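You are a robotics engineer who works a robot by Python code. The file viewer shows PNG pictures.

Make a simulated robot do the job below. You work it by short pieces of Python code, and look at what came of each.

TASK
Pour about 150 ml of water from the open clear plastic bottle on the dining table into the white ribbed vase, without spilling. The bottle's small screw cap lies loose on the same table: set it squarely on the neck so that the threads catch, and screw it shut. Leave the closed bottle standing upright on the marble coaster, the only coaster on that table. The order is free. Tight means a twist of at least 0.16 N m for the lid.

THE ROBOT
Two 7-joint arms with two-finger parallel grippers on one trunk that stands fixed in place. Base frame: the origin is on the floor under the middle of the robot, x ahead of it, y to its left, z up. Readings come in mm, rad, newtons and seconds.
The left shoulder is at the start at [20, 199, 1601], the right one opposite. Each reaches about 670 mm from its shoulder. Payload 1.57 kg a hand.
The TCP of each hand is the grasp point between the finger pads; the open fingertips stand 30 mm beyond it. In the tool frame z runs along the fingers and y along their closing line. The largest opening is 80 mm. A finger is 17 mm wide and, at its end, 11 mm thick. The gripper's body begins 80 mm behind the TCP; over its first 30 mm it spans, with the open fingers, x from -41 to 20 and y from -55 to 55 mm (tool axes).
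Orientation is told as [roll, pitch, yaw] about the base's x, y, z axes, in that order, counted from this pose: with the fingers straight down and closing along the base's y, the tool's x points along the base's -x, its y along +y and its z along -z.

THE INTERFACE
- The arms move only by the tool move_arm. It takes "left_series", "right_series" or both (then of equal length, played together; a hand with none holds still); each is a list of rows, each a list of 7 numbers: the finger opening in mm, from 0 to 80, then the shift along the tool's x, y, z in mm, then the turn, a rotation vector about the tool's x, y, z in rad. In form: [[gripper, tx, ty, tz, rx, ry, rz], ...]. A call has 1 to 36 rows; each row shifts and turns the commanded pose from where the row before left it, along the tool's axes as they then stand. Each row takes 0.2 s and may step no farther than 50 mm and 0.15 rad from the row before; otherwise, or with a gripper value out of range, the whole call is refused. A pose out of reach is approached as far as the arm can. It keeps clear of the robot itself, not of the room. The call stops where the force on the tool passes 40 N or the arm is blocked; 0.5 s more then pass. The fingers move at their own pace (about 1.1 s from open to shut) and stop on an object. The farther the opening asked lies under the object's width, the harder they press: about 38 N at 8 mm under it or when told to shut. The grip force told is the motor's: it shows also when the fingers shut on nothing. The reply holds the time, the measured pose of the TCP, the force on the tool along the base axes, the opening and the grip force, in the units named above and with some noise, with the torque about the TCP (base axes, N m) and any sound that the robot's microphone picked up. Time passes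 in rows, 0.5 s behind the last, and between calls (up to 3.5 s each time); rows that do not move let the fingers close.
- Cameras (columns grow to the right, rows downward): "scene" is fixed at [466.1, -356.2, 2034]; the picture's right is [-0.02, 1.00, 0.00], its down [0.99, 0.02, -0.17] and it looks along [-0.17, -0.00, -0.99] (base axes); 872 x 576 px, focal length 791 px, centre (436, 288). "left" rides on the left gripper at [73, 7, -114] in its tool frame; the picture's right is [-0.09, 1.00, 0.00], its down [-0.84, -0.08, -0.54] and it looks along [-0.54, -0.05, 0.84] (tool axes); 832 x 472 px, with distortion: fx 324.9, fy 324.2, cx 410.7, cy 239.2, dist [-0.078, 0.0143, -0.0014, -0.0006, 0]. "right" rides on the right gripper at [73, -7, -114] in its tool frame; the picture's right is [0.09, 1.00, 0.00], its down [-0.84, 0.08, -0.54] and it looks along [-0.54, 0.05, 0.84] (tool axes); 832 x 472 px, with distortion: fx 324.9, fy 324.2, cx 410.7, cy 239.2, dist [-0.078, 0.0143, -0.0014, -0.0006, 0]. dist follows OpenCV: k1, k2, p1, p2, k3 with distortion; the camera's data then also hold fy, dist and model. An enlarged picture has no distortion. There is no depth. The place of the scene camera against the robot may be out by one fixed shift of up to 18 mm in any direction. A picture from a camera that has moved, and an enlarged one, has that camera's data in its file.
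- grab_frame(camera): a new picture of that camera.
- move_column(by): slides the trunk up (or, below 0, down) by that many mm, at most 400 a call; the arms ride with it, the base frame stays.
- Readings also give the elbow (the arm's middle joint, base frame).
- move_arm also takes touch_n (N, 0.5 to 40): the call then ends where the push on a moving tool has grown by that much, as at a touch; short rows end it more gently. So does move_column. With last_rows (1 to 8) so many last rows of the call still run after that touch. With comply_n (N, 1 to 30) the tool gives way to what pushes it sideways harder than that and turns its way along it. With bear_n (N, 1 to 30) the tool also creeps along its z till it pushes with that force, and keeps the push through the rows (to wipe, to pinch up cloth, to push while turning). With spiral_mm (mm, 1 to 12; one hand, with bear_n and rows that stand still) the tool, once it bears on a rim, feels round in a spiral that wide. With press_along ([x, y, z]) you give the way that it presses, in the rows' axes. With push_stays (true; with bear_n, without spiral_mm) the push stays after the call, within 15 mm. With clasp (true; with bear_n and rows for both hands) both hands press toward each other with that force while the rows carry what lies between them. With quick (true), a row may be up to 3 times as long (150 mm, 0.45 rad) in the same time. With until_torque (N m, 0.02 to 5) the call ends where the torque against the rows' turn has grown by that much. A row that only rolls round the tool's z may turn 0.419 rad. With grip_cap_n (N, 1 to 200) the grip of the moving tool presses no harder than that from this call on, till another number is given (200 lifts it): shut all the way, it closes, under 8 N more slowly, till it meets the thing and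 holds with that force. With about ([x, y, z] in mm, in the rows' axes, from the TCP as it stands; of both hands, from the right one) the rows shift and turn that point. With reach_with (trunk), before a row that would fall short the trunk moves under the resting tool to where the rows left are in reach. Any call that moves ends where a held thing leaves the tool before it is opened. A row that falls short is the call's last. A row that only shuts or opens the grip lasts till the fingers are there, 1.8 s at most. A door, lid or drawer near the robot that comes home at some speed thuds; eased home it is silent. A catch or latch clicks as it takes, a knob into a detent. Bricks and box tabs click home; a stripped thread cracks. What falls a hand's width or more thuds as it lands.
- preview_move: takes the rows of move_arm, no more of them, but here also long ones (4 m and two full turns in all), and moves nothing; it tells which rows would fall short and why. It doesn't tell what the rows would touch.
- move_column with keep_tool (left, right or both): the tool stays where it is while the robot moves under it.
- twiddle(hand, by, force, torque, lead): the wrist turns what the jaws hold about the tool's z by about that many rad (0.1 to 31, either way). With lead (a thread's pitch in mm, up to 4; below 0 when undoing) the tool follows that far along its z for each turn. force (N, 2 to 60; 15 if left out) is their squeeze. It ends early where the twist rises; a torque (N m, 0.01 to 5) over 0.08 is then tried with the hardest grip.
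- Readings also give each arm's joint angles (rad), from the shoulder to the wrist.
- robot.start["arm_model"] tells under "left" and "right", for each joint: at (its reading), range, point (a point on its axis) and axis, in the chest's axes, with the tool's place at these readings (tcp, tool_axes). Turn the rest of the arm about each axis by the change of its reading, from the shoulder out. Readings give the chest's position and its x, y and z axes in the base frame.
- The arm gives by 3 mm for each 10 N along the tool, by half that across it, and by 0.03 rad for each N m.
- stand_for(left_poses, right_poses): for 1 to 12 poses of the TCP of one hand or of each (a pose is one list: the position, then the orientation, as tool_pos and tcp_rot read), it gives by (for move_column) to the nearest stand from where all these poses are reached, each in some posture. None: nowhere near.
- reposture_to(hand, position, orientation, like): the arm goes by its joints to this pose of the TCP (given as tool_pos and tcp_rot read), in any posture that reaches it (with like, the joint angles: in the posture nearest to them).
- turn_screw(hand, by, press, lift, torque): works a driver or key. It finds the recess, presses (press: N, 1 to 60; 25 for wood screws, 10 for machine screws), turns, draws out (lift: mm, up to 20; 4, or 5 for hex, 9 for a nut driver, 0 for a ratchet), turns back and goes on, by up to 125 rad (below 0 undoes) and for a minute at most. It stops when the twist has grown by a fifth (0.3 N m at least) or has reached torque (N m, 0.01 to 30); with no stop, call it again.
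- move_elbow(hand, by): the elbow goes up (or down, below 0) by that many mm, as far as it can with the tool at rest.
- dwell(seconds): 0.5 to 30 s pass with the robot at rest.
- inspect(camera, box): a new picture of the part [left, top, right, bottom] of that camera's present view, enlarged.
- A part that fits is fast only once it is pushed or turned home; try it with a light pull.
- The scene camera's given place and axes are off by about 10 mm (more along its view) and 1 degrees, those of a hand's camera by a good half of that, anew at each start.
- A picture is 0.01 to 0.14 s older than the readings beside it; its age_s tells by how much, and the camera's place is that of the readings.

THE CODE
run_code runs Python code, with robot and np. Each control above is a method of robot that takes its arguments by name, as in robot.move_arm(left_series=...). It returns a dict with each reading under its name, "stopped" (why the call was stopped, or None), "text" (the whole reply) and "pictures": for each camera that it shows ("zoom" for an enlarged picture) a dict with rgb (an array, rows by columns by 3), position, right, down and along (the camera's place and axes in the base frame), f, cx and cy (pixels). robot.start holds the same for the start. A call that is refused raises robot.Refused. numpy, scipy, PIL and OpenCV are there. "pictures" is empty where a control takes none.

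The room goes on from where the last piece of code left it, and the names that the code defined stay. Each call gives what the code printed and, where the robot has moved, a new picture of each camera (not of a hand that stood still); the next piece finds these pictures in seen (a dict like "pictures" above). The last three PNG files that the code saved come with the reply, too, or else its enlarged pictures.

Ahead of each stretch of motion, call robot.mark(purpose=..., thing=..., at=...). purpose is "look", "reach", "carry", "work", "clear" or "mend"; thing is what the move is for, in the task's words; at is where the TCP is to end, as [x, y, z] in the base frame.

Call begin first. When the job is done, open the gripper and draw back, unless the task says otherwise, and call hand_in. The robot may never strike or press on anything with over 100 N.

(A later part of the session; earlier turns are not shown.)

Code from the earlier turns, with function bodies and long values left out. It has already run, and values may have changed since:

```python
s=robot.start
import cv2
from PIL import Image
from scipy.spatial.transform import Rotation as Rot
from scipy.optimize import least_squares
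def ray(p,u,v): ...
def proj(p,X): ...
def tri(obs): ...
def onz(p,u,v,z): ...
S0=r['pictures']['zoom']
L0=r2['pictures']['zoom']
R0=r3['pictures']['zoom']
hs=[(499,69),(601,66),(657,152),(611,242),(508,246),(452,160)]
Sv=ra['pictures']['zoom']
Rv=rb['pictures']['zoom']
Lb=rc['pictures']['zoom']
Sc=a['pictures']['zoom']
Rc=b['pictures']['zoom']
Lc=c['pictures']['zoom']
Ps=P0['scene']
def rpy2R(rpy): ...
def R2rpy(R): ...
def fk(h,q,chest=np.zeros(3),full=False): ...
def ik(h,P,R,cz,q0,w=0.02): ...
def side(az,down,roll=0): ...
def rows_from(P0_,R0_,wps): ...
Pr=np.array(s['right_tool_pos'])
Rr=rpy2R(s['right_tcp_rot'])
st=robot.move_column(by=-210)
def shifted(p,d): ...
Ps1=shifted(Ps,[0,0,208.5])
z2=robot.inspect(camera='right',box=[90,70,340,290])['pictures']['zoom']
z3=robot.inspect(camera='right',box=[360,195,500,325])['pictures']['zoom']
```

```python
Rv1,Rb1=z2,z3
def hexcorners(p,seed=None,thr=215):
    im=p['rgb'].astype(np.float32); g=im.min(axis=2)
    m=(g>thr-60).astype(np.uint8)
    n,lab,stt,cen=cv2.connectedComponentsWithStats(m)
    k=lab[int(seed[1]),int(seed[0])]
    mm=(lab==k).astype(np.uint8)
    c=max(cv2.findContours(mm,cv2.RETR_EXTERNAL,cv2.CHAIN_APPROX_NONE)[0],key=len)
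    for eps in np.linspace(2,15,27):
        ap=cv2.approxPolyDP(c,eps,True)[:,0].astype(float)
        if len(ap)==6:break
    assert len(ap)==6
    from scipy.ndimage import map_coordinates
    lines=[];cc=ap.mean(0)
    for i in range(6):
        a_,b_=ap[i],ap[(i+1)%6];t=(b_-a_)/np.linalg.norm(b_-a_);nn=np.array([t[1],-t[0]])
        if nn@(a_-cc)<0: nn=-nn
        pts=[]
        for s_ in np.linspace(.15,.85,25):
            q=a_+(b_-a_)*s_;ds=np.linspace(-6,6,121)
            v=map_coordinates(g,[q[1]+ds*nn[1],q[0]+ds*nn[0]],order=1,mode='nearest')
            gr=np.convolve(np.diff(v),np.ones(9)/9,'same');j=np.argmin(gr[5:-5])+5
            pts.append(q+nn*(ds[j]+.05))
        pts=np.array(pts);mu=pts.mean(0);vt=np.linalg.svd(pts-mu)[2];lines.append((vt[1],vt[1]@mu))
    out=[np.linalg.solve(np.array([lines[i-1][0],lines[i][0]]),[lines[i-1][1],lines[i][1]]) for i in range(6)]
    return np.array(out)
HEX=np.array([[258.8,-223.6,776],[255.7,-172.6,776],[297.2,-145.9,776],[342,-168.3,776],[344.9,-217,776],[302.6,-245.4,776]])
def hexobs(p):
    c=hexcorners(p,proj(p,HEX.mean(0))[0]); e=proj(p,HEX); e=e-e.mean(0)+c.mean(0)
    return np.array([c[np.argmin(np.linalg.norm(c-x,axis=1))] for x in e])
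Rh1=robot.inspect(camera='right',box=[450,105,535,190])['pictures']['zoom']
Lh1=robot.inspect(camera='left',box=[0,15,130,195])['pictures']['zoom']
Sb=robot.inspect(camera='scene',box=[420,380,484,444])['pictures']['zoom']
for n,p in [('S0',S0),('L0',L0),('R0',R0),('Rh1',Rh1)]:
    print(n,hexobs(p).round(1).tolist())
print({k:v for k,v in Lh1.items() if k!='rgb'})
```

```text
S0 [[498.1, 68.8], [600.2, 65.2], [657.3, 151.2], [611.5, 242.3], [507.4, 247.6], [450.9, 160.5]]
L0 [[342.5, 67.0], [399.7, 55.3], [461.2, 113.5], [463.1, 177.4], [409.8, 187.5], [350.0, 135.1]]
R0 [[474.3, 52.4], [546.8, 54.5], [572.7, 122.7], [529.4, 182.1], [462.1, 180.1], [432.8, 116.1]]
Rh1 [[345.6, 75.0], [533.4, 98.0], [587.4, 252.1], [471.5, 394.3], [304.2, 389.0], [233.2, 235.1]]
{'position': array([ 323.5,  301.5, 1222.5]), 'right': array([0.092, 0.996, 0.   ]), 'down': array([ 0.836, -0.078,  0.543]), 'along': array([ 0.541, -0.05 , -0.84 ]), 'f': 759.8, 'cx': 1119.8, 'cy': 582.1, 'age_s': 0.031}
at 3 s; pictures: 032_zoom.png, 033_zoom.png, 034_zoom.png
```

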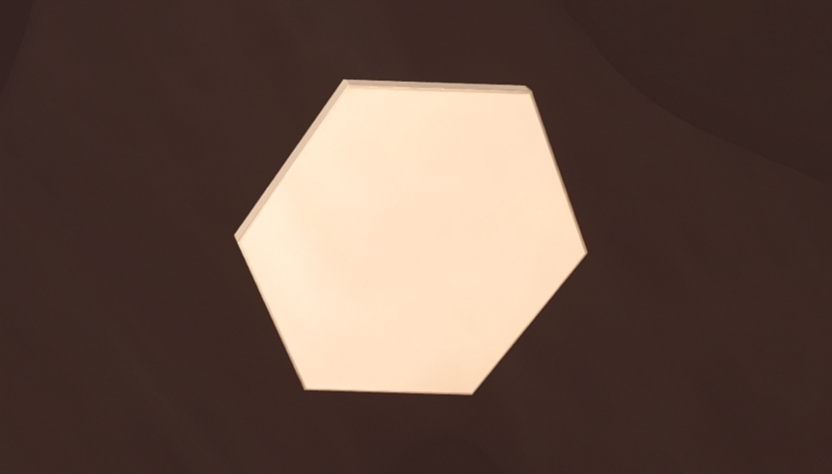

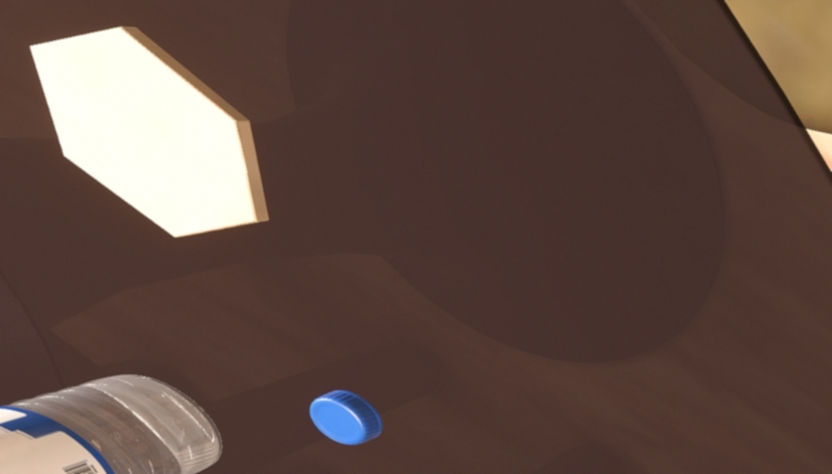

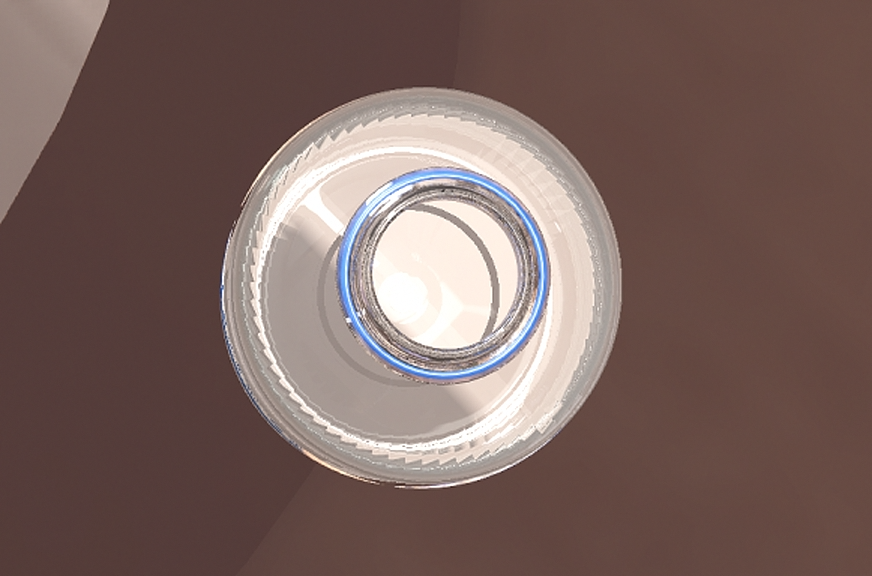

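```python
def darkcontour(p,seed,thr=205):
    g=cv2.GaussianBlur(p['rgb'].min(axis=2),(0,0),1)
    n,lab=cv2.connectedComponents((g<thr).astype(np.uint8),connectivity=4)
    mm=(lab==lab[seed[1],seed[0]]).astype(np.uint8)
    c=max(cv2.findContours(mm,cv2.RETR_EXTERNAL,cv2.CHAIN_APPROX_NONE)[0],key=len)[:,0].astype(float)
    print(len(c),c.min(0),c.max(0));return c[::4]
CIR=[('scene',Sv,darkcontour(Sv,(367,207)),'vase'),('right',Rv,darkcontour(Rv,(294,358)),'vase'),('right',Rv1,darkcontour(Rv1,(293,358)),'vase')]
OBS=[]
def add(cam,p,name,u,v,sig=1.0): OBS.append((cam,p,name,u,v,sig))
for i,uv in enumerate(hs): add('scene',S0,f'h{i}',*uv)
for i,uv in enumerate(hexobs(L0)): add('left',L0,f'h{i}',*uv)
for i,uv in enumerate([(474.5,55),(546.8,56.5),(572.7,122.7),(529.4,182.1),(462.1,180.1),(434,118)]): add('right',R0,f'h{i}',*uv)
for i,uv in enumerate([(346,85),(531,95),(586,252),(472,394),(305,389),(238,241)]): add('right',Rh1,f'h{i}',*uv,1.5)
for i,uv in enumerate([(30,46),(121,28),(237,121),(257,221),(176,237),(64,154)]): add('left',Lh1,f'h{i}',*uv)
for i,uv in zip((1,2,3),[(136,27),(249,121),(269,220)]): add('left',Lh1,f'hb{i}',*uv)
add('scene',Sc,'cap',438,276,3);add('right',Rc,'cap',422,263,3);add('left',Lc,'cap',400,245,4);add('right',Rb1,'cap',577,140);add('left',Lh1,'cap',340,420,1.5)
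add('scene',Sb,'mouth',452,272,3);add('left',Lb,'mouth',83,325,3);add('right',R0,'mouth',322,419,1.5);add('right',Rb1,'mouth',335,405,2)
def corr(p,c):
    B=np.array([p['right'],p['down'],p['along']],float).T
    U,_,Vt=np.linalg.svd(B);B=U@Vt
    q=dict(p);q['position']=np.array(p['position'])+B@c[:3];B2=B@Rot.from_rotvec(c[3:]).as_matrix()
    q['right'],q['down'],q['along']=B2.T;return q
PT0={'cap':[451,-192,782],'mouth':[441,-312,980]}
def solve(verbose=True):
    global CAL,PTS,HX,CP
    names=sorted({o[2] for o in OBS if o[2][0]!='h'});pics=[]
    for o in [x[1] for x in OBS]+[x[1] for x in CIR]:
        k=tuple(np.round(o['position'],1))
        if k not in pics: pics.append(k)
    cn=sorted({c[3] for c in CIR})
    C0={'vase':[326,-545,1035,33],'neck':[441,-312,980,12]}
    x0=np.r_[np.zeros(18),[300,-195,776,51,-2.55,8],np.concatenate([C0[n] for n in cn]),np.concatenate([PT0[n] for n in names]),np.zeros(6*len(pics))]
    def un(x):
        cal={'scene':x[0:6],'right':x[6:12],'left':x[12:18]};hx=x[18:24];i=24
        cp={n:x[i+4*j:i+4*j+4] for j,n in enumerate(cn)};i+=4*len(cn)
        pts={n:x[i+3*j:i+3*j+3] for j,n in enumerate(names)};i+=3*len(names)
        for k in range(6):
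            an=hx[4]-k*np.pi/3;pts[f'h{k}']=hx[:3]+hx[3]*np.array([np.cos(an),np.sin(an),0]);pts[f'hb{k}']=pts[f'h{k}']-[0,0,hx[5]]
        return cal,hx,cp,pts,x[i:].reshape(-1,6)
    def f(x):
        cal,hx,cp,pts,nz=un(x);res=[];cache={}
        def cam(c,p):
            if id(p) not in cache: cache[id(p)]=corr(p,cal[c]+(0 if c=='scene' else nz[pics.index(tuple(np.round(p['position'],1)))]))
            return cache[id(p)]
        for c,p,n,u,v,sg in OBS: res+=list((proj(cam(c,p),pts[n])[0]-[u,v])/sg)
        for c,p,uv,n in CIR:
            q=cam(c,p);d=np.outer((uv[:,0]-q['cx'])/q['f'],q['right'])+np.outer((uv[:,1]-q['cy'])/q['f'],q['down'])+q['along']
            X=q['position']+d*((cp[n][2]-q['position'][2])/d[:,2])[:,None]
            res+=list((np.linalg.norm(X[:,:2]-cp[n][:2],axis=1)-cp[n][3])/3)
        res+=list(x[0:3]/12)+list(x[3:6]/.012)+list(x[6:9]/3.5)+list(x[9:12]/.007)+list(x[12:15]/3.5)+list(x[15:18]/.007)
        res+=list((nz/np.array([.5,.5,.5,.0012,.0012,.0012])).ravel())
        return np.array(res)
    so=least_squares(f,x0,x_scale='jac');CAL,HX,CP,PTS,nz=un(so.x)
    sd=np.sqrt(np.diag(np.linalg.inv(so.jac.T@so.jac)))
    if verbose:
        print('cost',2*so.cost,len(so.fun)-len(x0))
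        for k,v in CAL.items(): print(k,v[:3],np.degrees(v[3:]))
        print('hex',HX,sd[18:24]);print(CP,sd[24:28]);print({n:PTS[n] for n in names})
        print(so.fun[:2*len(OBS)].round(1))
solve()
def C(cam,p): return corr(p,CAL[cam])
```

```text
357 [305. 153.] [421. 256.]
341 [236. 304.] [354. 404.]
534 [193. 285.] [394. 426.]
cost 146.02888352098685 378
scene [ -5.702  -6.07  -19.387] [ 0.133  1.501 -0.222]
right [-0.295 -1.509  3.374] [0.301 0.266 0.191]
left [ 0.69   0.681 -1.873] [-0.063  0.268  0.194]
hex [ 298.448 -192.657  771.282   49.677   -2.56     6.587] [3.058 3.039 3.791 0.231 0.005 0.378]
{'vase': array([ 317.409, -531.535, 1045.773,   33.22 ])} [3.294 3.281 3.033 0.233]
{'cap': array([ 449.354, -189.857,  775.83 ]), 'mouth': array([ 440.865, -309.926,  976.023])}
[-0.5  0.5 -0.8 -0.4  0.  -0.7  0.8  0.1  0.9  0.4  0.5 -0.5 -0.   0.3  0.2  0.5 -0.5 -0.1 -0.  -0.5 -0.1 -0.9  0.1 -0.4  1.4 -0.6  0.6  0.5 -0.5  0.2 -0.5  0.2  0.1 -0.   0.2  0.2  1.1  0.5 -0.3
 -1.8 -0.1  0.9 -1.2  0.3 -1.   0.1 -0.6  0.4 -0.  -0.2 -0.1 -1.2 -0.   0.3  0.5  0.4 -0.5 -0.6  0.5  1.1 -0.3  0.7  0.4 -0.1 -0.2 -0.4 -0.4  0.5 -1.5 -1.3  0.5  0.5  2.4  0.1 -0.8  0.5 -0.4 -0.1
 -0.  -0.4  0.6  1.5  0.1 -0.6]
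at 3 s; pictures: none, as the robot has not moved
```

```python
def circ(c,r,z,n=72):
    a=np.linspace(0,2*np.pi,n);return np.c_[c[0]+r*np.cos(a),c[1]+r*np.sin(a),np.full(n,z)]
def overlay(cam,p,curves,scale=1.5,name=None,col=(0,255,0)):
    im=cv2.resize(p['rgb'].copy(),None,fx=scale,fy=scale,interpolation=cv2.INTER_CUBIC);q=C(cam,p)
    for cu in curves:
        uv=(proj(q,cu)+.5)*scale-.5
        cv2.polylines(im,[np.round(uv*16).astype(np.int32)],False,col,1,cv2.LINE_AA,4)
    if name: Image.fromarray(im).save(name)
    return im
TZ=764.7;B0=np.array([440.9,-309.9])
prof=[(0,29),(8,32),(60,32),(110,32),(140,32),(150,29),(190,15),(211.3,12.5)]
cv=[circ(B0,r,TZ+h) for h,r in prof]
overlay('left',Lb,cv,name='o1.png');overlay('right',Rb1,cv,name='o2.png')
V=CP['vase'][:2]
vp=[(1045.8,39),(1020,42),(990,58),(950,78),(900,90),(850,85)]
overlay('right',Rv1,[circ(V,r,z) for z,r in vp],name='o3.png')
```

```text
at 3 s; pictures: o1.png, o2.png, o3.png
```

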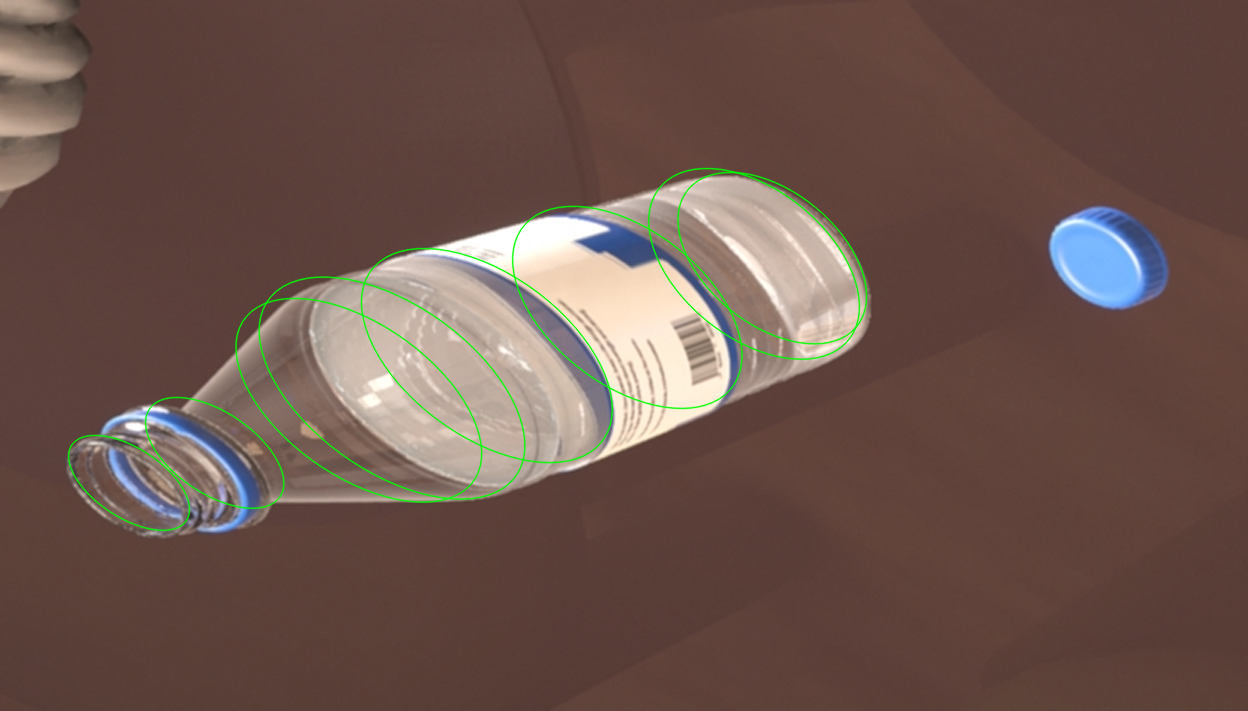

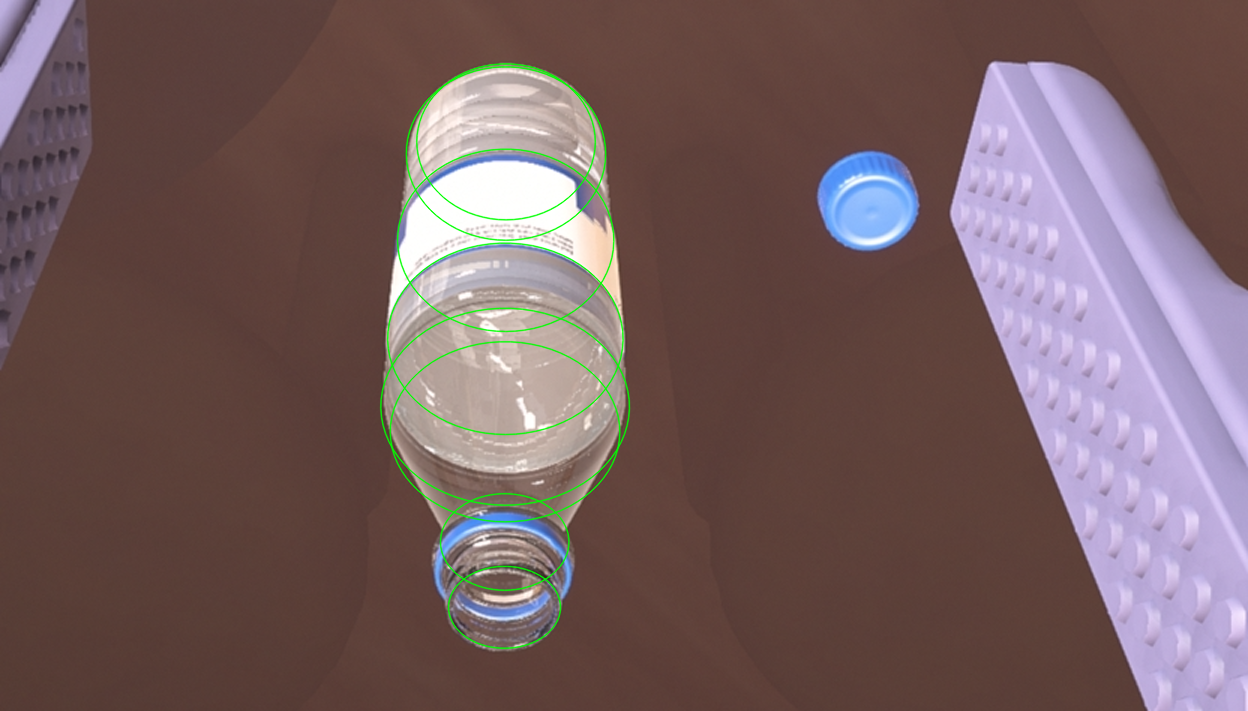

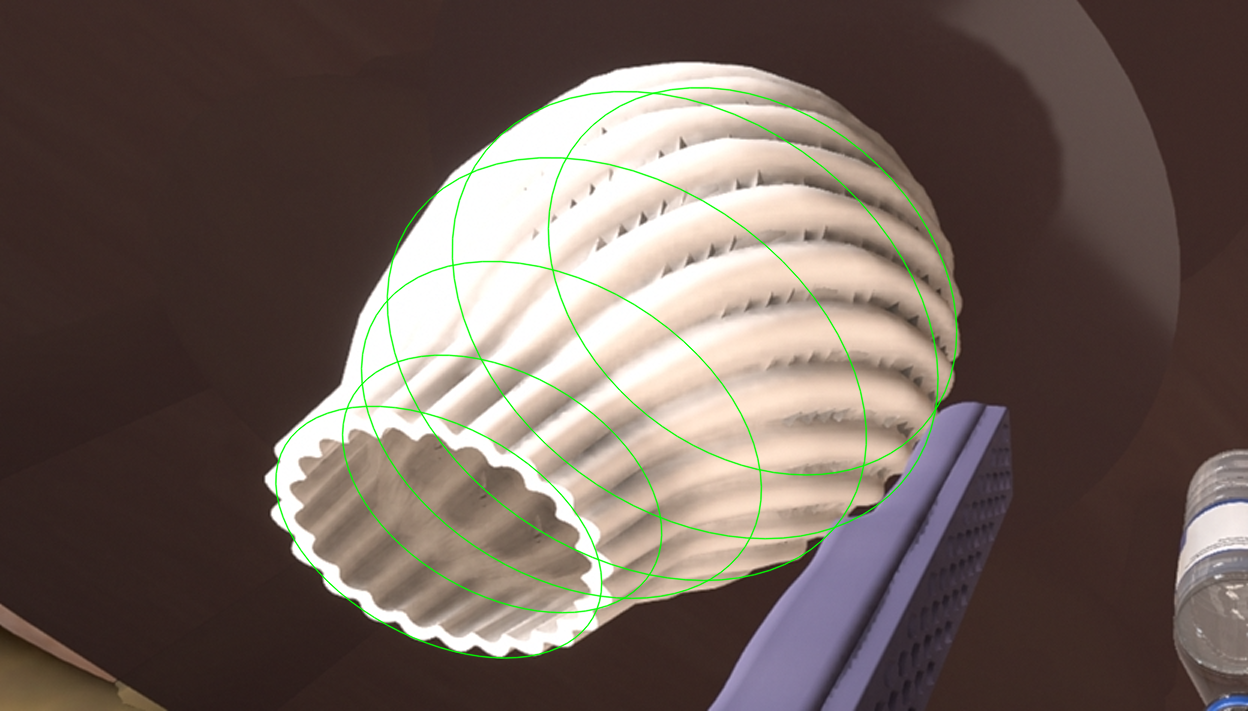

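```python
from scipy.spatial.transform import Slerp
def pose(st,h): return np.array(st[h+'_tool_pos'],float),rpy2R(st[h+'_tcp_rot'])
def ease(n,kind='both'):
    t=np.arange(1,n+1)/n
    if kind=='both': return .6*(3*t**2-2*t**3)+.4*t
    return t
def seg(A,B,n,g0=80,g1=None,piv=0,kind='both'):
    (Pa,Ra),(Pb,Rb)=A,B;Pa=np.array(Pa,float);Pb=np.array(Pb,float);g1=g0 if g1 is None else g1
    sl=Slerp([0,1],Rot.from_matrix([Ra,Rb]));pv=np.array([0,0,piv],float) if np.isscalar(piv) else np.array(piv,float);out=[]
    for t in ease(n,kind):
        t=min(t,1);R=sl(t).as_matrix();W=(Pa+Ra@pv)*(1-t)+(Pb+Rb@pv)*t
        out.append((g0+(g1-g0)*t,W-R@pv,R))
    return out
def chk(rows):
    a=np.array(rows);return len(a),round(float(np.linalg.norm(a[:,1:4],axis=1).max()),1),round(float(np.linalg.norm(a[:,4:],axis=1).max()),3)
def brief(st,hs=('right','left')):
    print('t',st['t'],'stopped',st['stopped'],'chest',st['chest position'])
    for h in hs: print(h,st[h+'_tool_pos'],st[h+'_tcp_rot'],'F',st[h+'_wrist_force'],'T',st[h+'_wrist_torque'],'w',st[h+'_width'],st[h+'_grip_force'],'q',st[h+'_joint angles'],'el',st[h+'_elbow'])
DZ=205
Rg=side(-15,15);G=np.array([B0[0],B0[1],TZ+88])
preR=(G-100*Rg[:,2]+[0,0,DZ],Rg)
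RL=side(-95,25);preL=(np.array([368,80,905+DZ]),RL)
wr=seg(pose(st,'right'),preR,17,piv=-210);wl=seg(pose(st,'left'),preL,17,piv=-210)
rr=rows_from(*pose(st,'right'),wr);rl=rows_from(*pose(st,'left'),wl)
print(chk(rr),chk(rl));print(np.array([w[1] for w in wr]).round());print(np.array([w[1] for w in wl]).round())
print(robot.preview_move(right_series=rr,left_series=rl)['text'])
```

```text
(17, 15.4, 0.102) (17, 19.5, 0.147)
[[ 239. -326. 1146.]
 [ 246. -324. 1138.]
 [ 256. -321. 1128.]
 [ 267. -318. 1118.]
 [ 278. -315. 1109.]
 [ 290. -312. 1100.]
 [ 302. -309. 1092.]
 [ 313. -306. 1086.]
 [ 323. -303. 1082.]
 [ 331. -300. 1079.]
 [ 338. -297. 1078.]
 [ 343. -294. 1078.]
 [ 346. -292. 1078.]
 [ 348. -290. 1080.]
 [ 348. -288. 1081.]
 [ 348. -286. 1082.]
 [ 348. -285. 1084.]]
[[ 402.  288. 1106.]
 [ 408.  278. 1102.]
 [ 415.  266. 1098.]
 [ 422.  252. 1093.]
 [ 428.  235. 1090.]
 [ 432.  217. 1088.]
 [ 435.  198. 1087.]
 [ 435.  178. 1087.]
 [ 433.  159. 1089.]
 [ 428.  142. 1091.]
 [ 421.  126. 1095.]
 [ 412.  113. 1098.]
 [ 402.  102. 1101.]
 [ 392.   93. 1104.]
 [ 382.   87. 1107.]
 [ 374.   83. 1109.]
 [ 368.   80. 1110.]]
every row is in reach
at 3 s; pictures: scene
```

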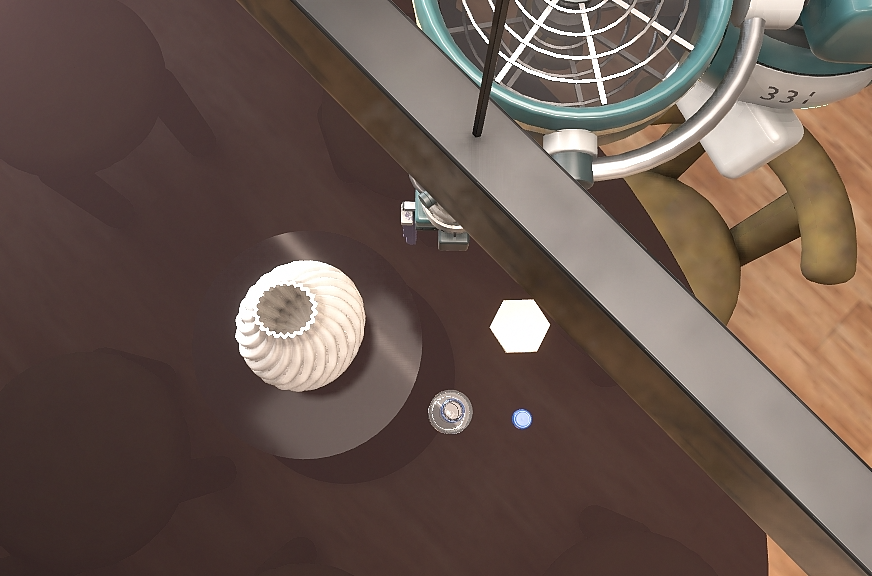

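```python
robot.mark(purpose='reach',thing='open clear plastic bottle',at=[float(x) for x in G])
st=robot.move_arm(right_series=rr,left_series=rl);brief(st)
CMD={'right':preR,'left':preL}
```

```text
t 7.1 stopped None chest [0.5, -0.0, 1390.6]
right [346.1, -284.2, 1082.6] [0.002, -1.306, -0.263] F [0.0, 0.2, 0.7] T [0.0, 0.0, 0.0] w 80.1 0.0 q [-0.321, 0.784, -0.522, 2.035, -0.967, -0.937, 1.682] el [-13.6, -356.7, 1214.3]
left [367.2, 80.4, 1110.0] [0.008, -1.137, -1.663] F [-1.0, -0.3, -0.5] T [-0.02, -0.01, 0.02] w 80.0 0.1 q [0.677, 0.559, -0.703, 1.127, 1.955, -1.36, -1.581] el [167.4, 309.1, 1237.3]
at 7 s; pictures: scene, right, left
```

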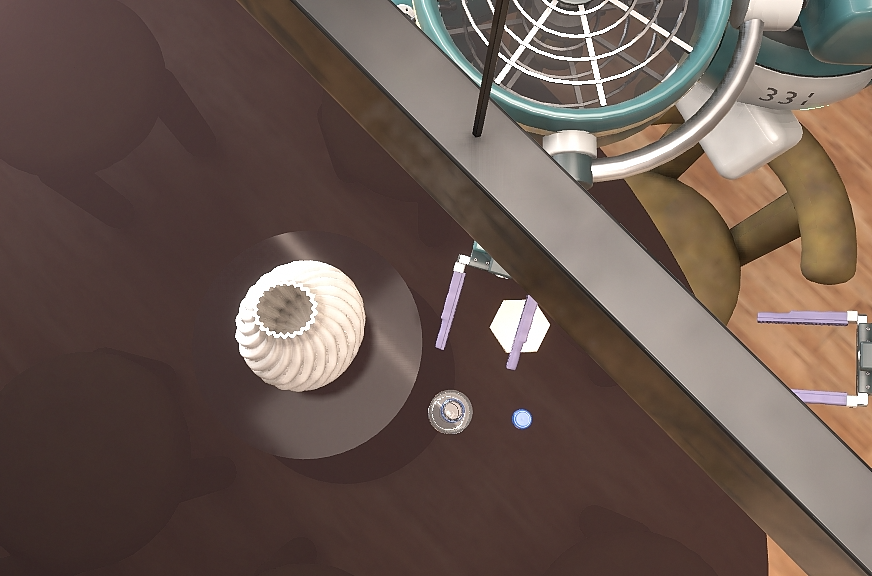

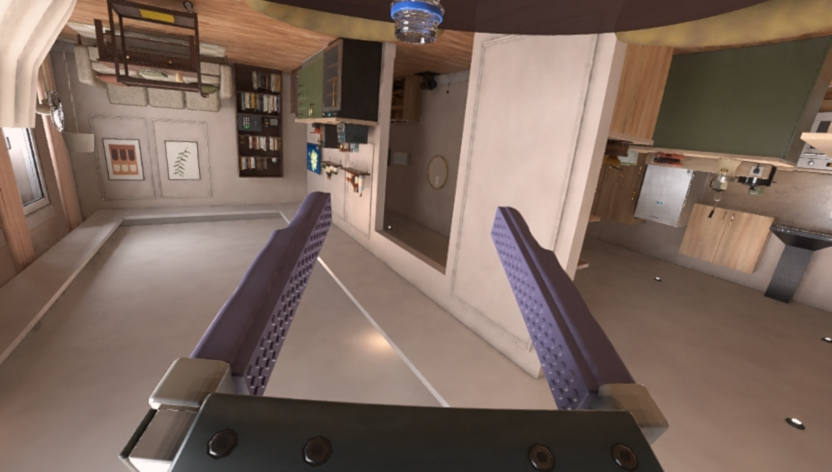

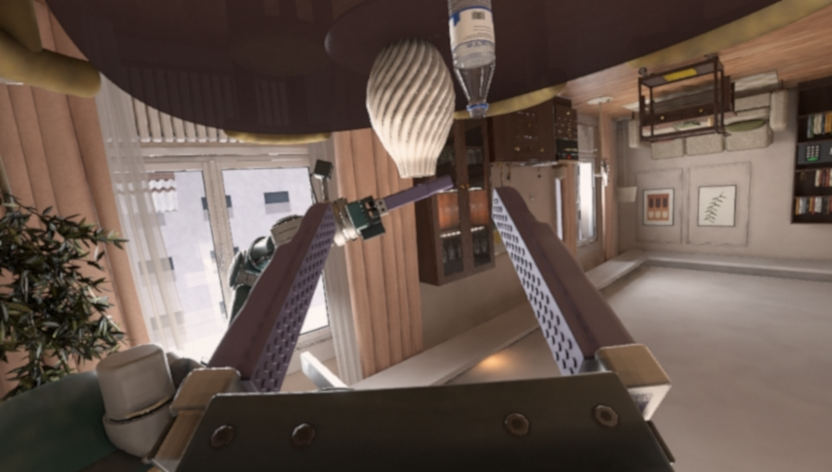

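```python
P2=dict(seen)
o,d_=ray(P2['left'],0,392);print(o,d_,[ (o+d_*t).round() for t in (200,300,400)])
o,d_=ray(P2['left'],130,345);print([ (o+d_*t).round() for t in (200,300)])
Lv2=robot.inspect(camera='left',box=[350,30,480,190])['pictures']['zoom']
Lb2=robot.inspect(camera='left',box=[430,0,520,125])['pictures']['zoom']
Rn2=robot.inspect(camera='right',box=[370,0,466,54])['pictures']['zoom']
overlay('left',Lv2,[circ(V,r,z) for z,r in vp],name='o1.png')
overlay('left',Lb2,cv,name='o2.png');overlay('right',Rn2,cv[-2:],name='o3.png')
```

```text
[ 384.7  212.1 1091.9] [-0.865 -0.406  0.295] [array([ 212.,  131., 1151.]), array([ 125.,   90., 1181.]), array([  39.,   50., 1210.])]
[array([ 233.,   95., 1149.]), array([ 156.,   37., 1177.])]
at 7 s; pictures: o1.png, o2.png, o3.png
```

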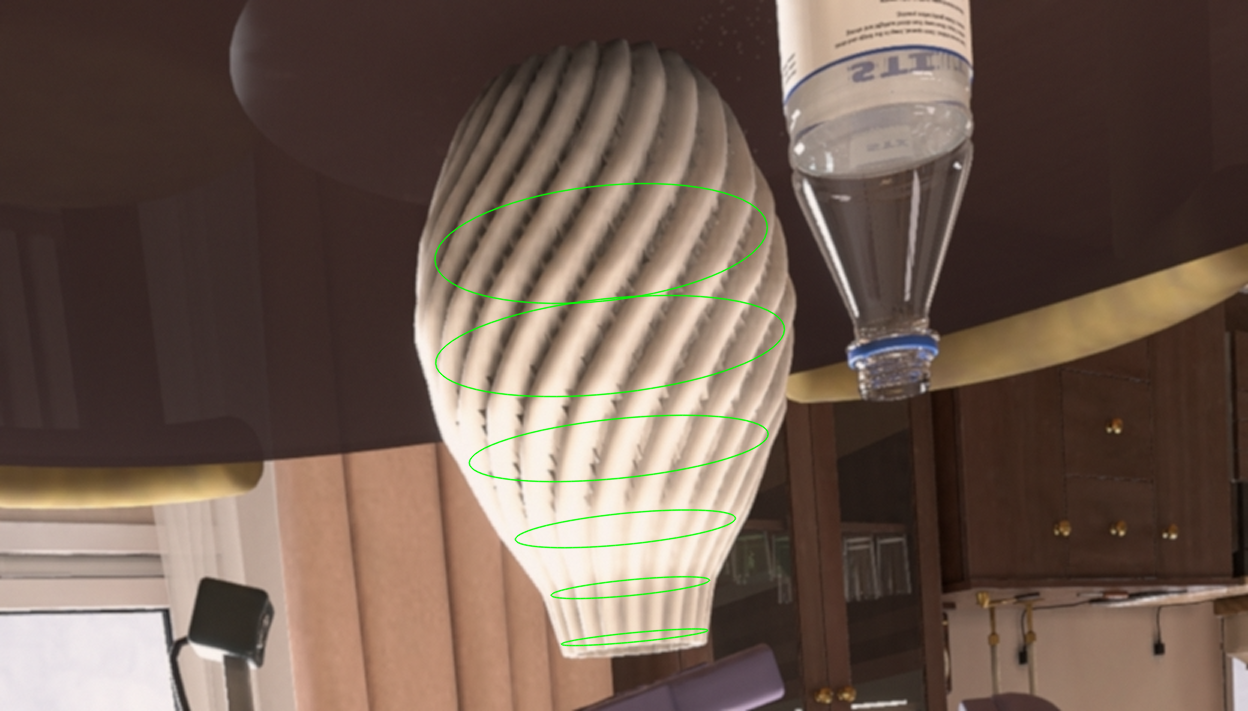

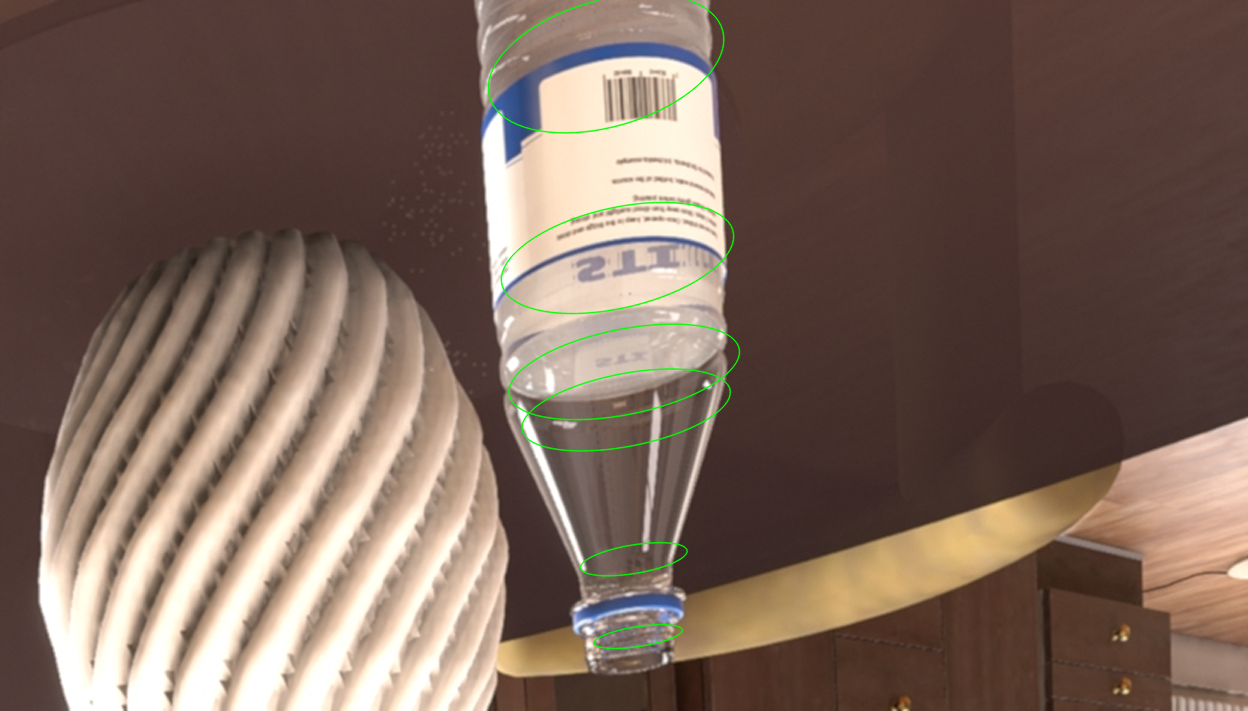

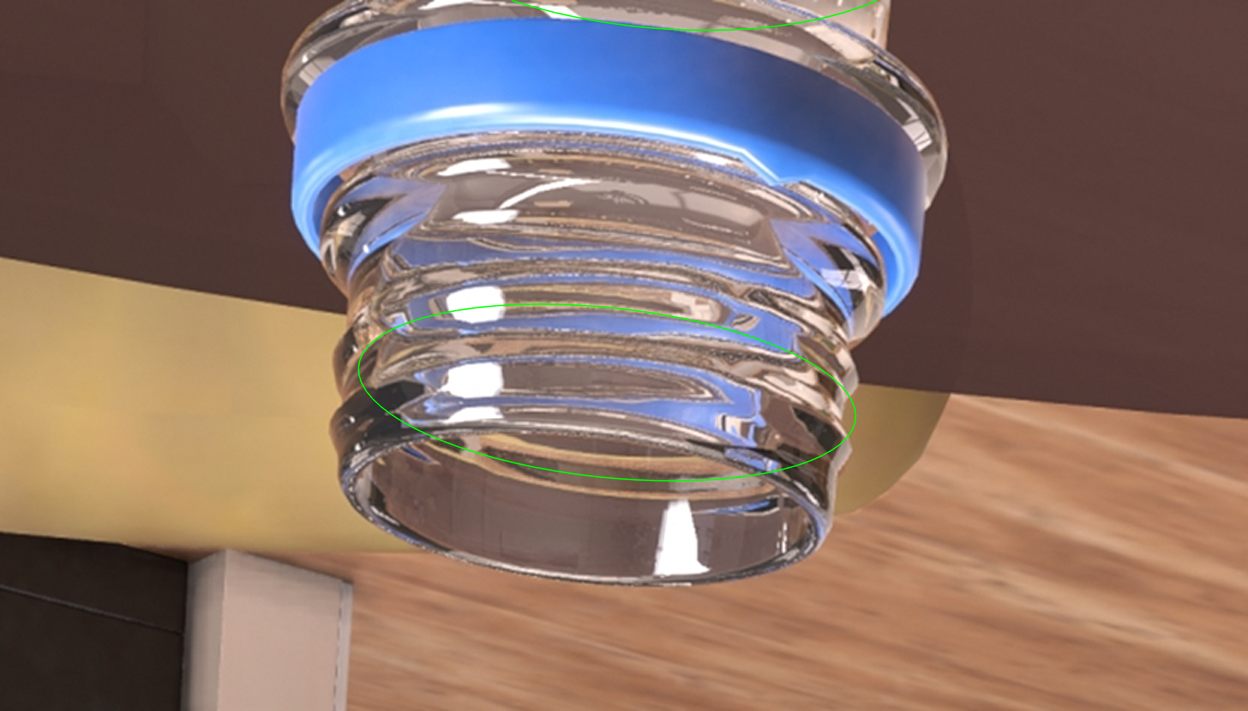

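```python
import inspect as _i
def solve(verbose=True):
    global CAL,PTS,HX,CP
    names=sorted({o[2] for o in OBS if o[2][0]!='h'});pics=[]
    for o in [x[1] for x in OBS]+[x[1] for x in CIR]:
        k=tuple(np.round(o['position'],1))
        if k not in pics: pics.append(k)
    x0=np.r_[np.zeros(18),[300,-195,776,51,-2.55,8],[320,-535,1050,33],np.concatenate([PT0[n] for n in names]),np.zeros(6*len(pics))]
    def un(x):
        cal={'scene':x[0:6],'right':x[6:12],'left':x[12:18]};hx=x[18:24];cp={'vase':x[24:28]};i=28
        pts={n:x[i+3*j:i+3*j+3] for j,n in enumerate(names)};i+=3*len(names)
        for k in range(6):
            an=hx[4]-k*np.pi/3;pts[f'h{k}']=hx[:3]+hx[3]*np.array([np.cos(an),np.sin(an),0]);pts[f'hb{k}']=pts[f'h{k}']-[0,0,hx[5]]
        pts['hv']=x[24:27]
        return cal,hx,cp,pts,x[i:].reshape(-1,6)
    def f(x):
        cal,hx,cp,pts,nz=un(x);res=[];cache={}
        def cam(c,p):
            if id(p) not in cache: cache[id(p)]=corr(p,cal[c]+(0 if c=='scene' else nz[pics.index(tuple(np.round(p['position'],1)))]))
            return cache[id(p)]
        for c,p,n,u,v,sg in OBS: res+=list((proj(cam(c,p),pts[n])[0]-[u,v])/sg)
        for c,p,uv,n in CIR:
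            q=cam(c,p);d=np.outer((uv[:,0]-q['cx'])/q['f'],q['right'])+np.outer((uv[:,1]-q['cy'])/q['f'],q['down'])+q['along']
            X=q['position']+d*((cp[n][2]-q['position'][2])/d[:,2])[:,None]
            res+=list((np.linalg.norm(X[:,:2]-cp[n][:2],axis=1)-cp[n][3])/5)
        res+=list(x[0:3]/12)+list(x[3:6]/.012)+list(x[6:9]/3.5)+list(x[9:12]/.007)+list(x[12:15]/3.5)+list(x[15:18]/.007)
        res+=list((nz/np.array([.6,.6,.6,.0015,.0015,.0015])).ravel())
        return np.array(res)
    so=least_squares(f,x0,x_scale='jac');CAL,HX,CP,PTS,nz=un(so.x)
    sd=np.sqrt(np.diag(np.linalg.inv(so.jac.T@so.jac)))
    if verbose:
        print('cost',2*so.cost,len(so.fun)-len(x0))
        for k,v in CAL.items(): print(k,v[:3],np.degrees(v[3:]))
        print('hex',HX,sd[18:24]);print(CP,sd[24:28]);print({n:PTS[n] for n in names})
        print(so.fun[:2*len(OBS)].round(1)[-30:]);print('pose noise',np.abs(nz[:,:3]).max(),np.abs(nz[:,3:]).max())
add('right',Rn2,'mouth',390.5,335,4);add('left',Lb2,'mouth',420,440,1.5);add('left',Lv2,'hv',422.5,433,1.5)
solve()
robot.mark(purpose='reach',thing='open clear plastic bottle',at=[float(x) for x in G])
st=robot.move_column(by=-203);brief(st)
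```

```text
cost 86.55063780425836 384
scene [ -2.867  -8.427 -20.305] [ 0.169  1.356 -0.292]
right [ 0.675 -1.568  0.075] [0.382 0.188 0.043]
left [-0.061 -0.791 -4.394] [0.001 0.21  0.116]
hex [ 295.469 -193.313  774.213   49.614   -2.559    6.629] [1.702 2.506 2.52  0.223 0.003 0.376]
{'vase': array([ 315.246, -531.02 , 1049.235,   33.195])} [1.82  3.205 1.974 0.341]
{'cap': array([ 446.134, -190.291,  778.688]), 'mouth': array([ 437.927, -309.67 ,  979.107])}
[-0.2  0.7  0.3 -0.2 -0.2 -0.4 -0.5  0.5 -1.4 -1.3  0.5  0.5  2.3  0.2 -0.8  0.5 -0.3 -0.3 -0.2 -0.3  0.7  1.5  0.  -0.6 -0.1 -0.1  0.2 -0.  -0.3 -0.1]
pose noise 0.20512850093306145 0.0008936509057943724
t 10.2 stopped None chest [0.5, 0.4, 1189.0]
right [347.4, -284.4, 880.2] [-0.002, -1.306, -0.259] F [0.4, -0.3, 0.2] T [0.03, -0.01, 0.01] w 80.1 0.1 q [-0.316, 0.782, -0.525, 2.03, -0.969, -0.937, 1.686] el [-14.2, -359.3, 1010.0]
left [367.6, 80.7, 909.7] [0.007, -1.137, -1.661] F [0.1, 0.4, 0.2] T [-0.02, 0.0, -0.01] w 80.0 0.0 q [0.693, 0.572, -0.749, 1.126, 1.99, -1.337, -1.59] el [170.7, 313.7, 1042.6]
at 10 s; pictures: scene, right, left
```

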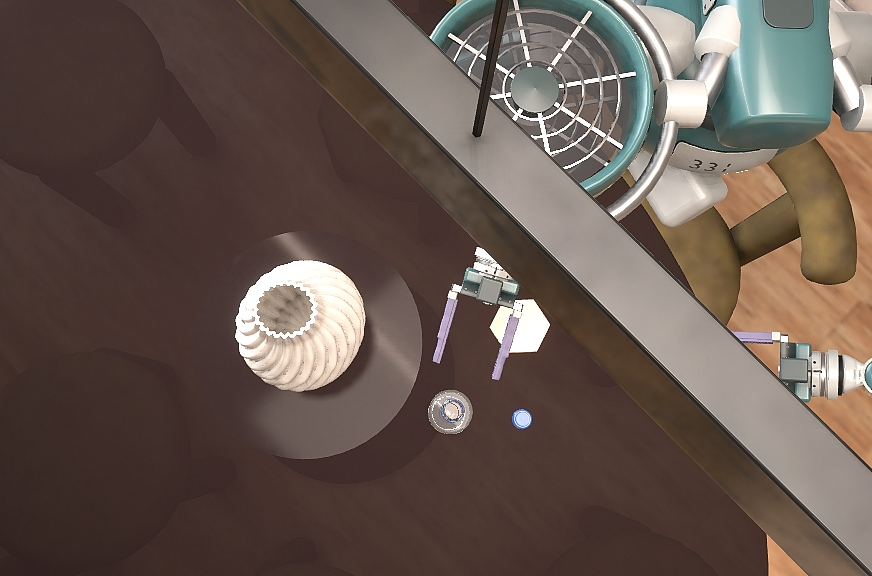

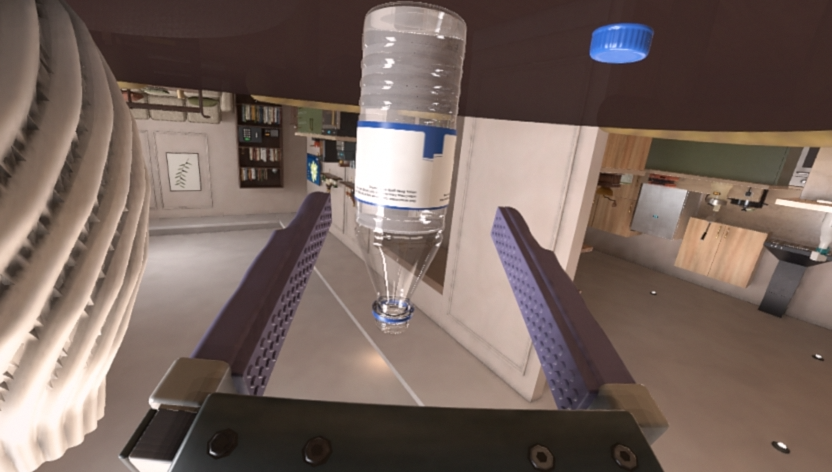

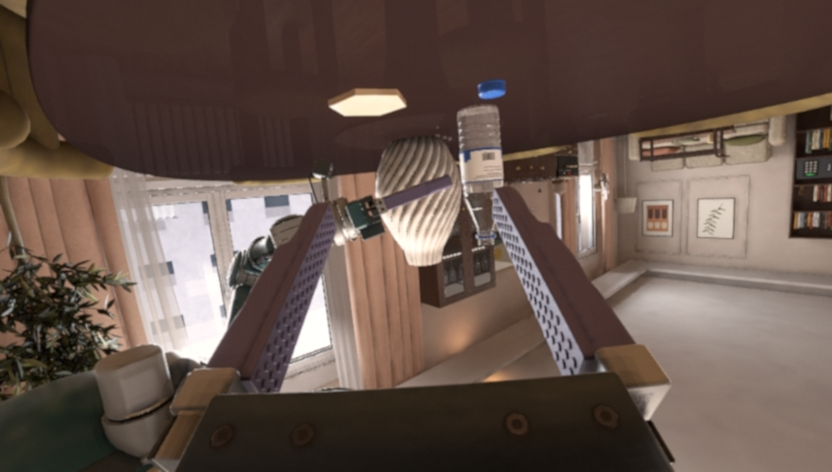

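```python
P3=dict(seen);st3=st
Rb3=robot.inspect(camera='right',box=[300,0,520,345])['pictures']['zoom']
Rc3=robot.inspect(camera='right',box=[572,15,672,72])['pictures']['zoom']
Lh3=robot.inspect(camera='left',box=[320,55,520,168])['pictures']['zoom']
```

```text
at 10 s; pictures: 044_zoom.png, 045_zoom.png, 046_zoom.png
```

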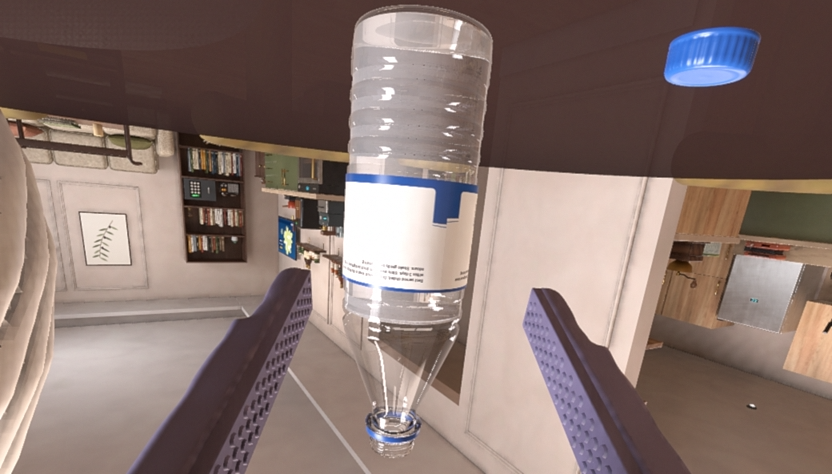

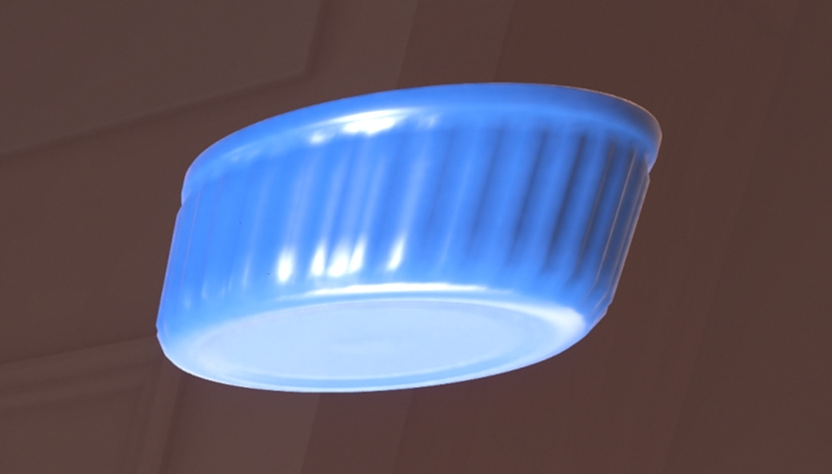

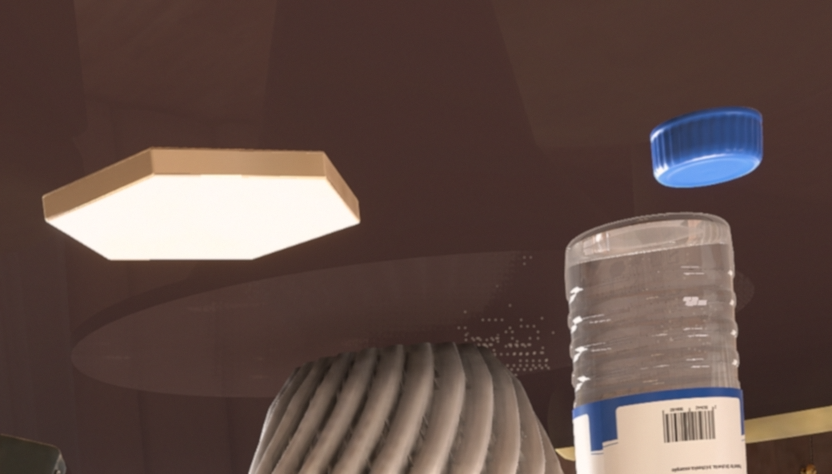

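```python
Rn3=robot.inspect(camera='right',box=[330,200,470,340])['pictures']['zoom']
Lv3=robot.inspect(camera='left',box=[380,195,520,275])['pictures']['zoom']
Sf3=robot.inspect(camera='scene',box=[400,290,560,440])['pictures']['zoom']
```

```text
at 10 s; pictures: 047_zoom.png, 048_zoom.png, 049_zoom.png
```

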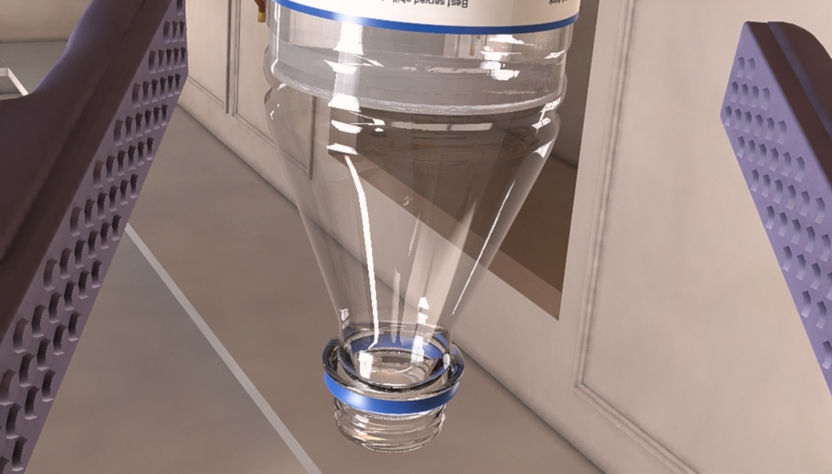

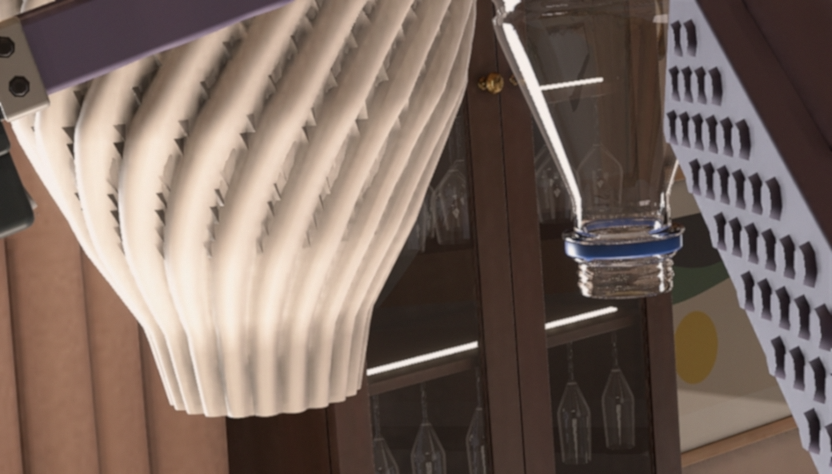

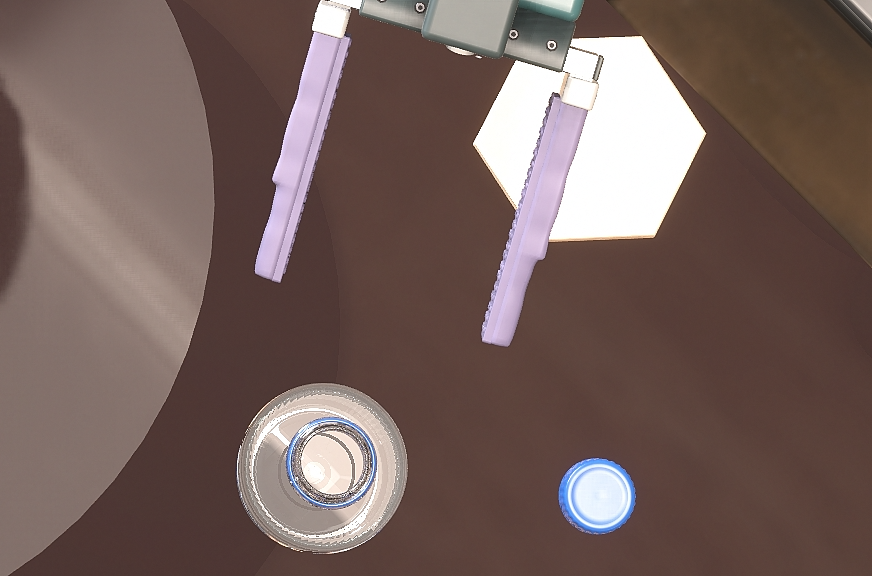

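```python
for n,uv in {'h2':(153,174),'h3':(326,177),'h4':(360,222),'h5':(253,259),'h0':(109,259),'h1':(46,220),'hb2':(151,147),'hb3':(324,151),'hb1':(42,196)}.items(): add('left',Lh3,n,*uv,1.5)
add('right',Rc3,'cap',378,342,4);add('left',Lh3,'cap',708,170,1.5);add('right',Rn3,'mouth',389,427,2.5);add('left',Lv3,'mouth',627,289,2);add('left',Lv3,'hv',266,400,3)
solve()
P,R=pose(st3,'right');print('fingertips in scene',proj(C('scene',Sf3),[P+R@[-4,-40,30],P+R@[-4,40,30]]),'seen (281,281) (482,342)')
TZ=HX[2]-HX[5];B0=PTS['mouth'][:2];H=PTS['mouth'][2]-TZ;print('table',TZ,'H',H)
prof=[(0,27),(8,31),(60,31),(110,31),(128,30),(136,31),(185,13.5),(H,12.5)]
cv=[circ(B0,r,TZ+h) for h,r in prof]
overlay('right',Rb3,cv,name='o1.png');overlay('right',Rn3,cv,name='o2.png')
overlay('right',Rc3,[circ(PTS['cap'],15.2,TZ),circ(PTS['cap'],14,PTS['cap'][2])],name='o3.png')
```

```text
cost 98.75189543761915 412
scene [ -6.331  -5.9   -20.318] [ 0.364  1.428 -0.283]
right [-2.093 -2.517  0.001] [0.534 0.254 0.102]
left [-0.761 -1.11  -3.278] [0.149 0.108 0.195]
hex [ 293.429 -194.938  772.515   49.711   -2.559    6.931] [1.009 1.674 1.575 0.156 0.003 0.234]
{'vase': array([ 313.918, -533.411, 1047.898,   33.188])} [1.257 2.408 1.403 0.324]
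{'cap': array([ 444.263, -191.993,  776.99 ]), 'mouth': array([ 436.917, -311.832,  977.288])}
[-0.   0.6  0.4  0.2  0.5  0.1 -0.1 -0.1 -0.4 -0.8 -0.2 -0.3 -0.3  0.2 -0.2  0.4  0.2  0.4  0.4 -0.  -0.2  0.3 -0.  -0.8 -0.3 -0.  -0.6  0.9 -0.1 -0.7]
pose noise 0.410382668721524 0.0012231540660954299
fingertips in scene [[275.722 282.422]
 [474.498 339.406]] seen (281,281) (482,342)
table 765.583213418415 H 211.70439440723374
at 10 s; pictures: o1.png, o2.png, o3.png
```

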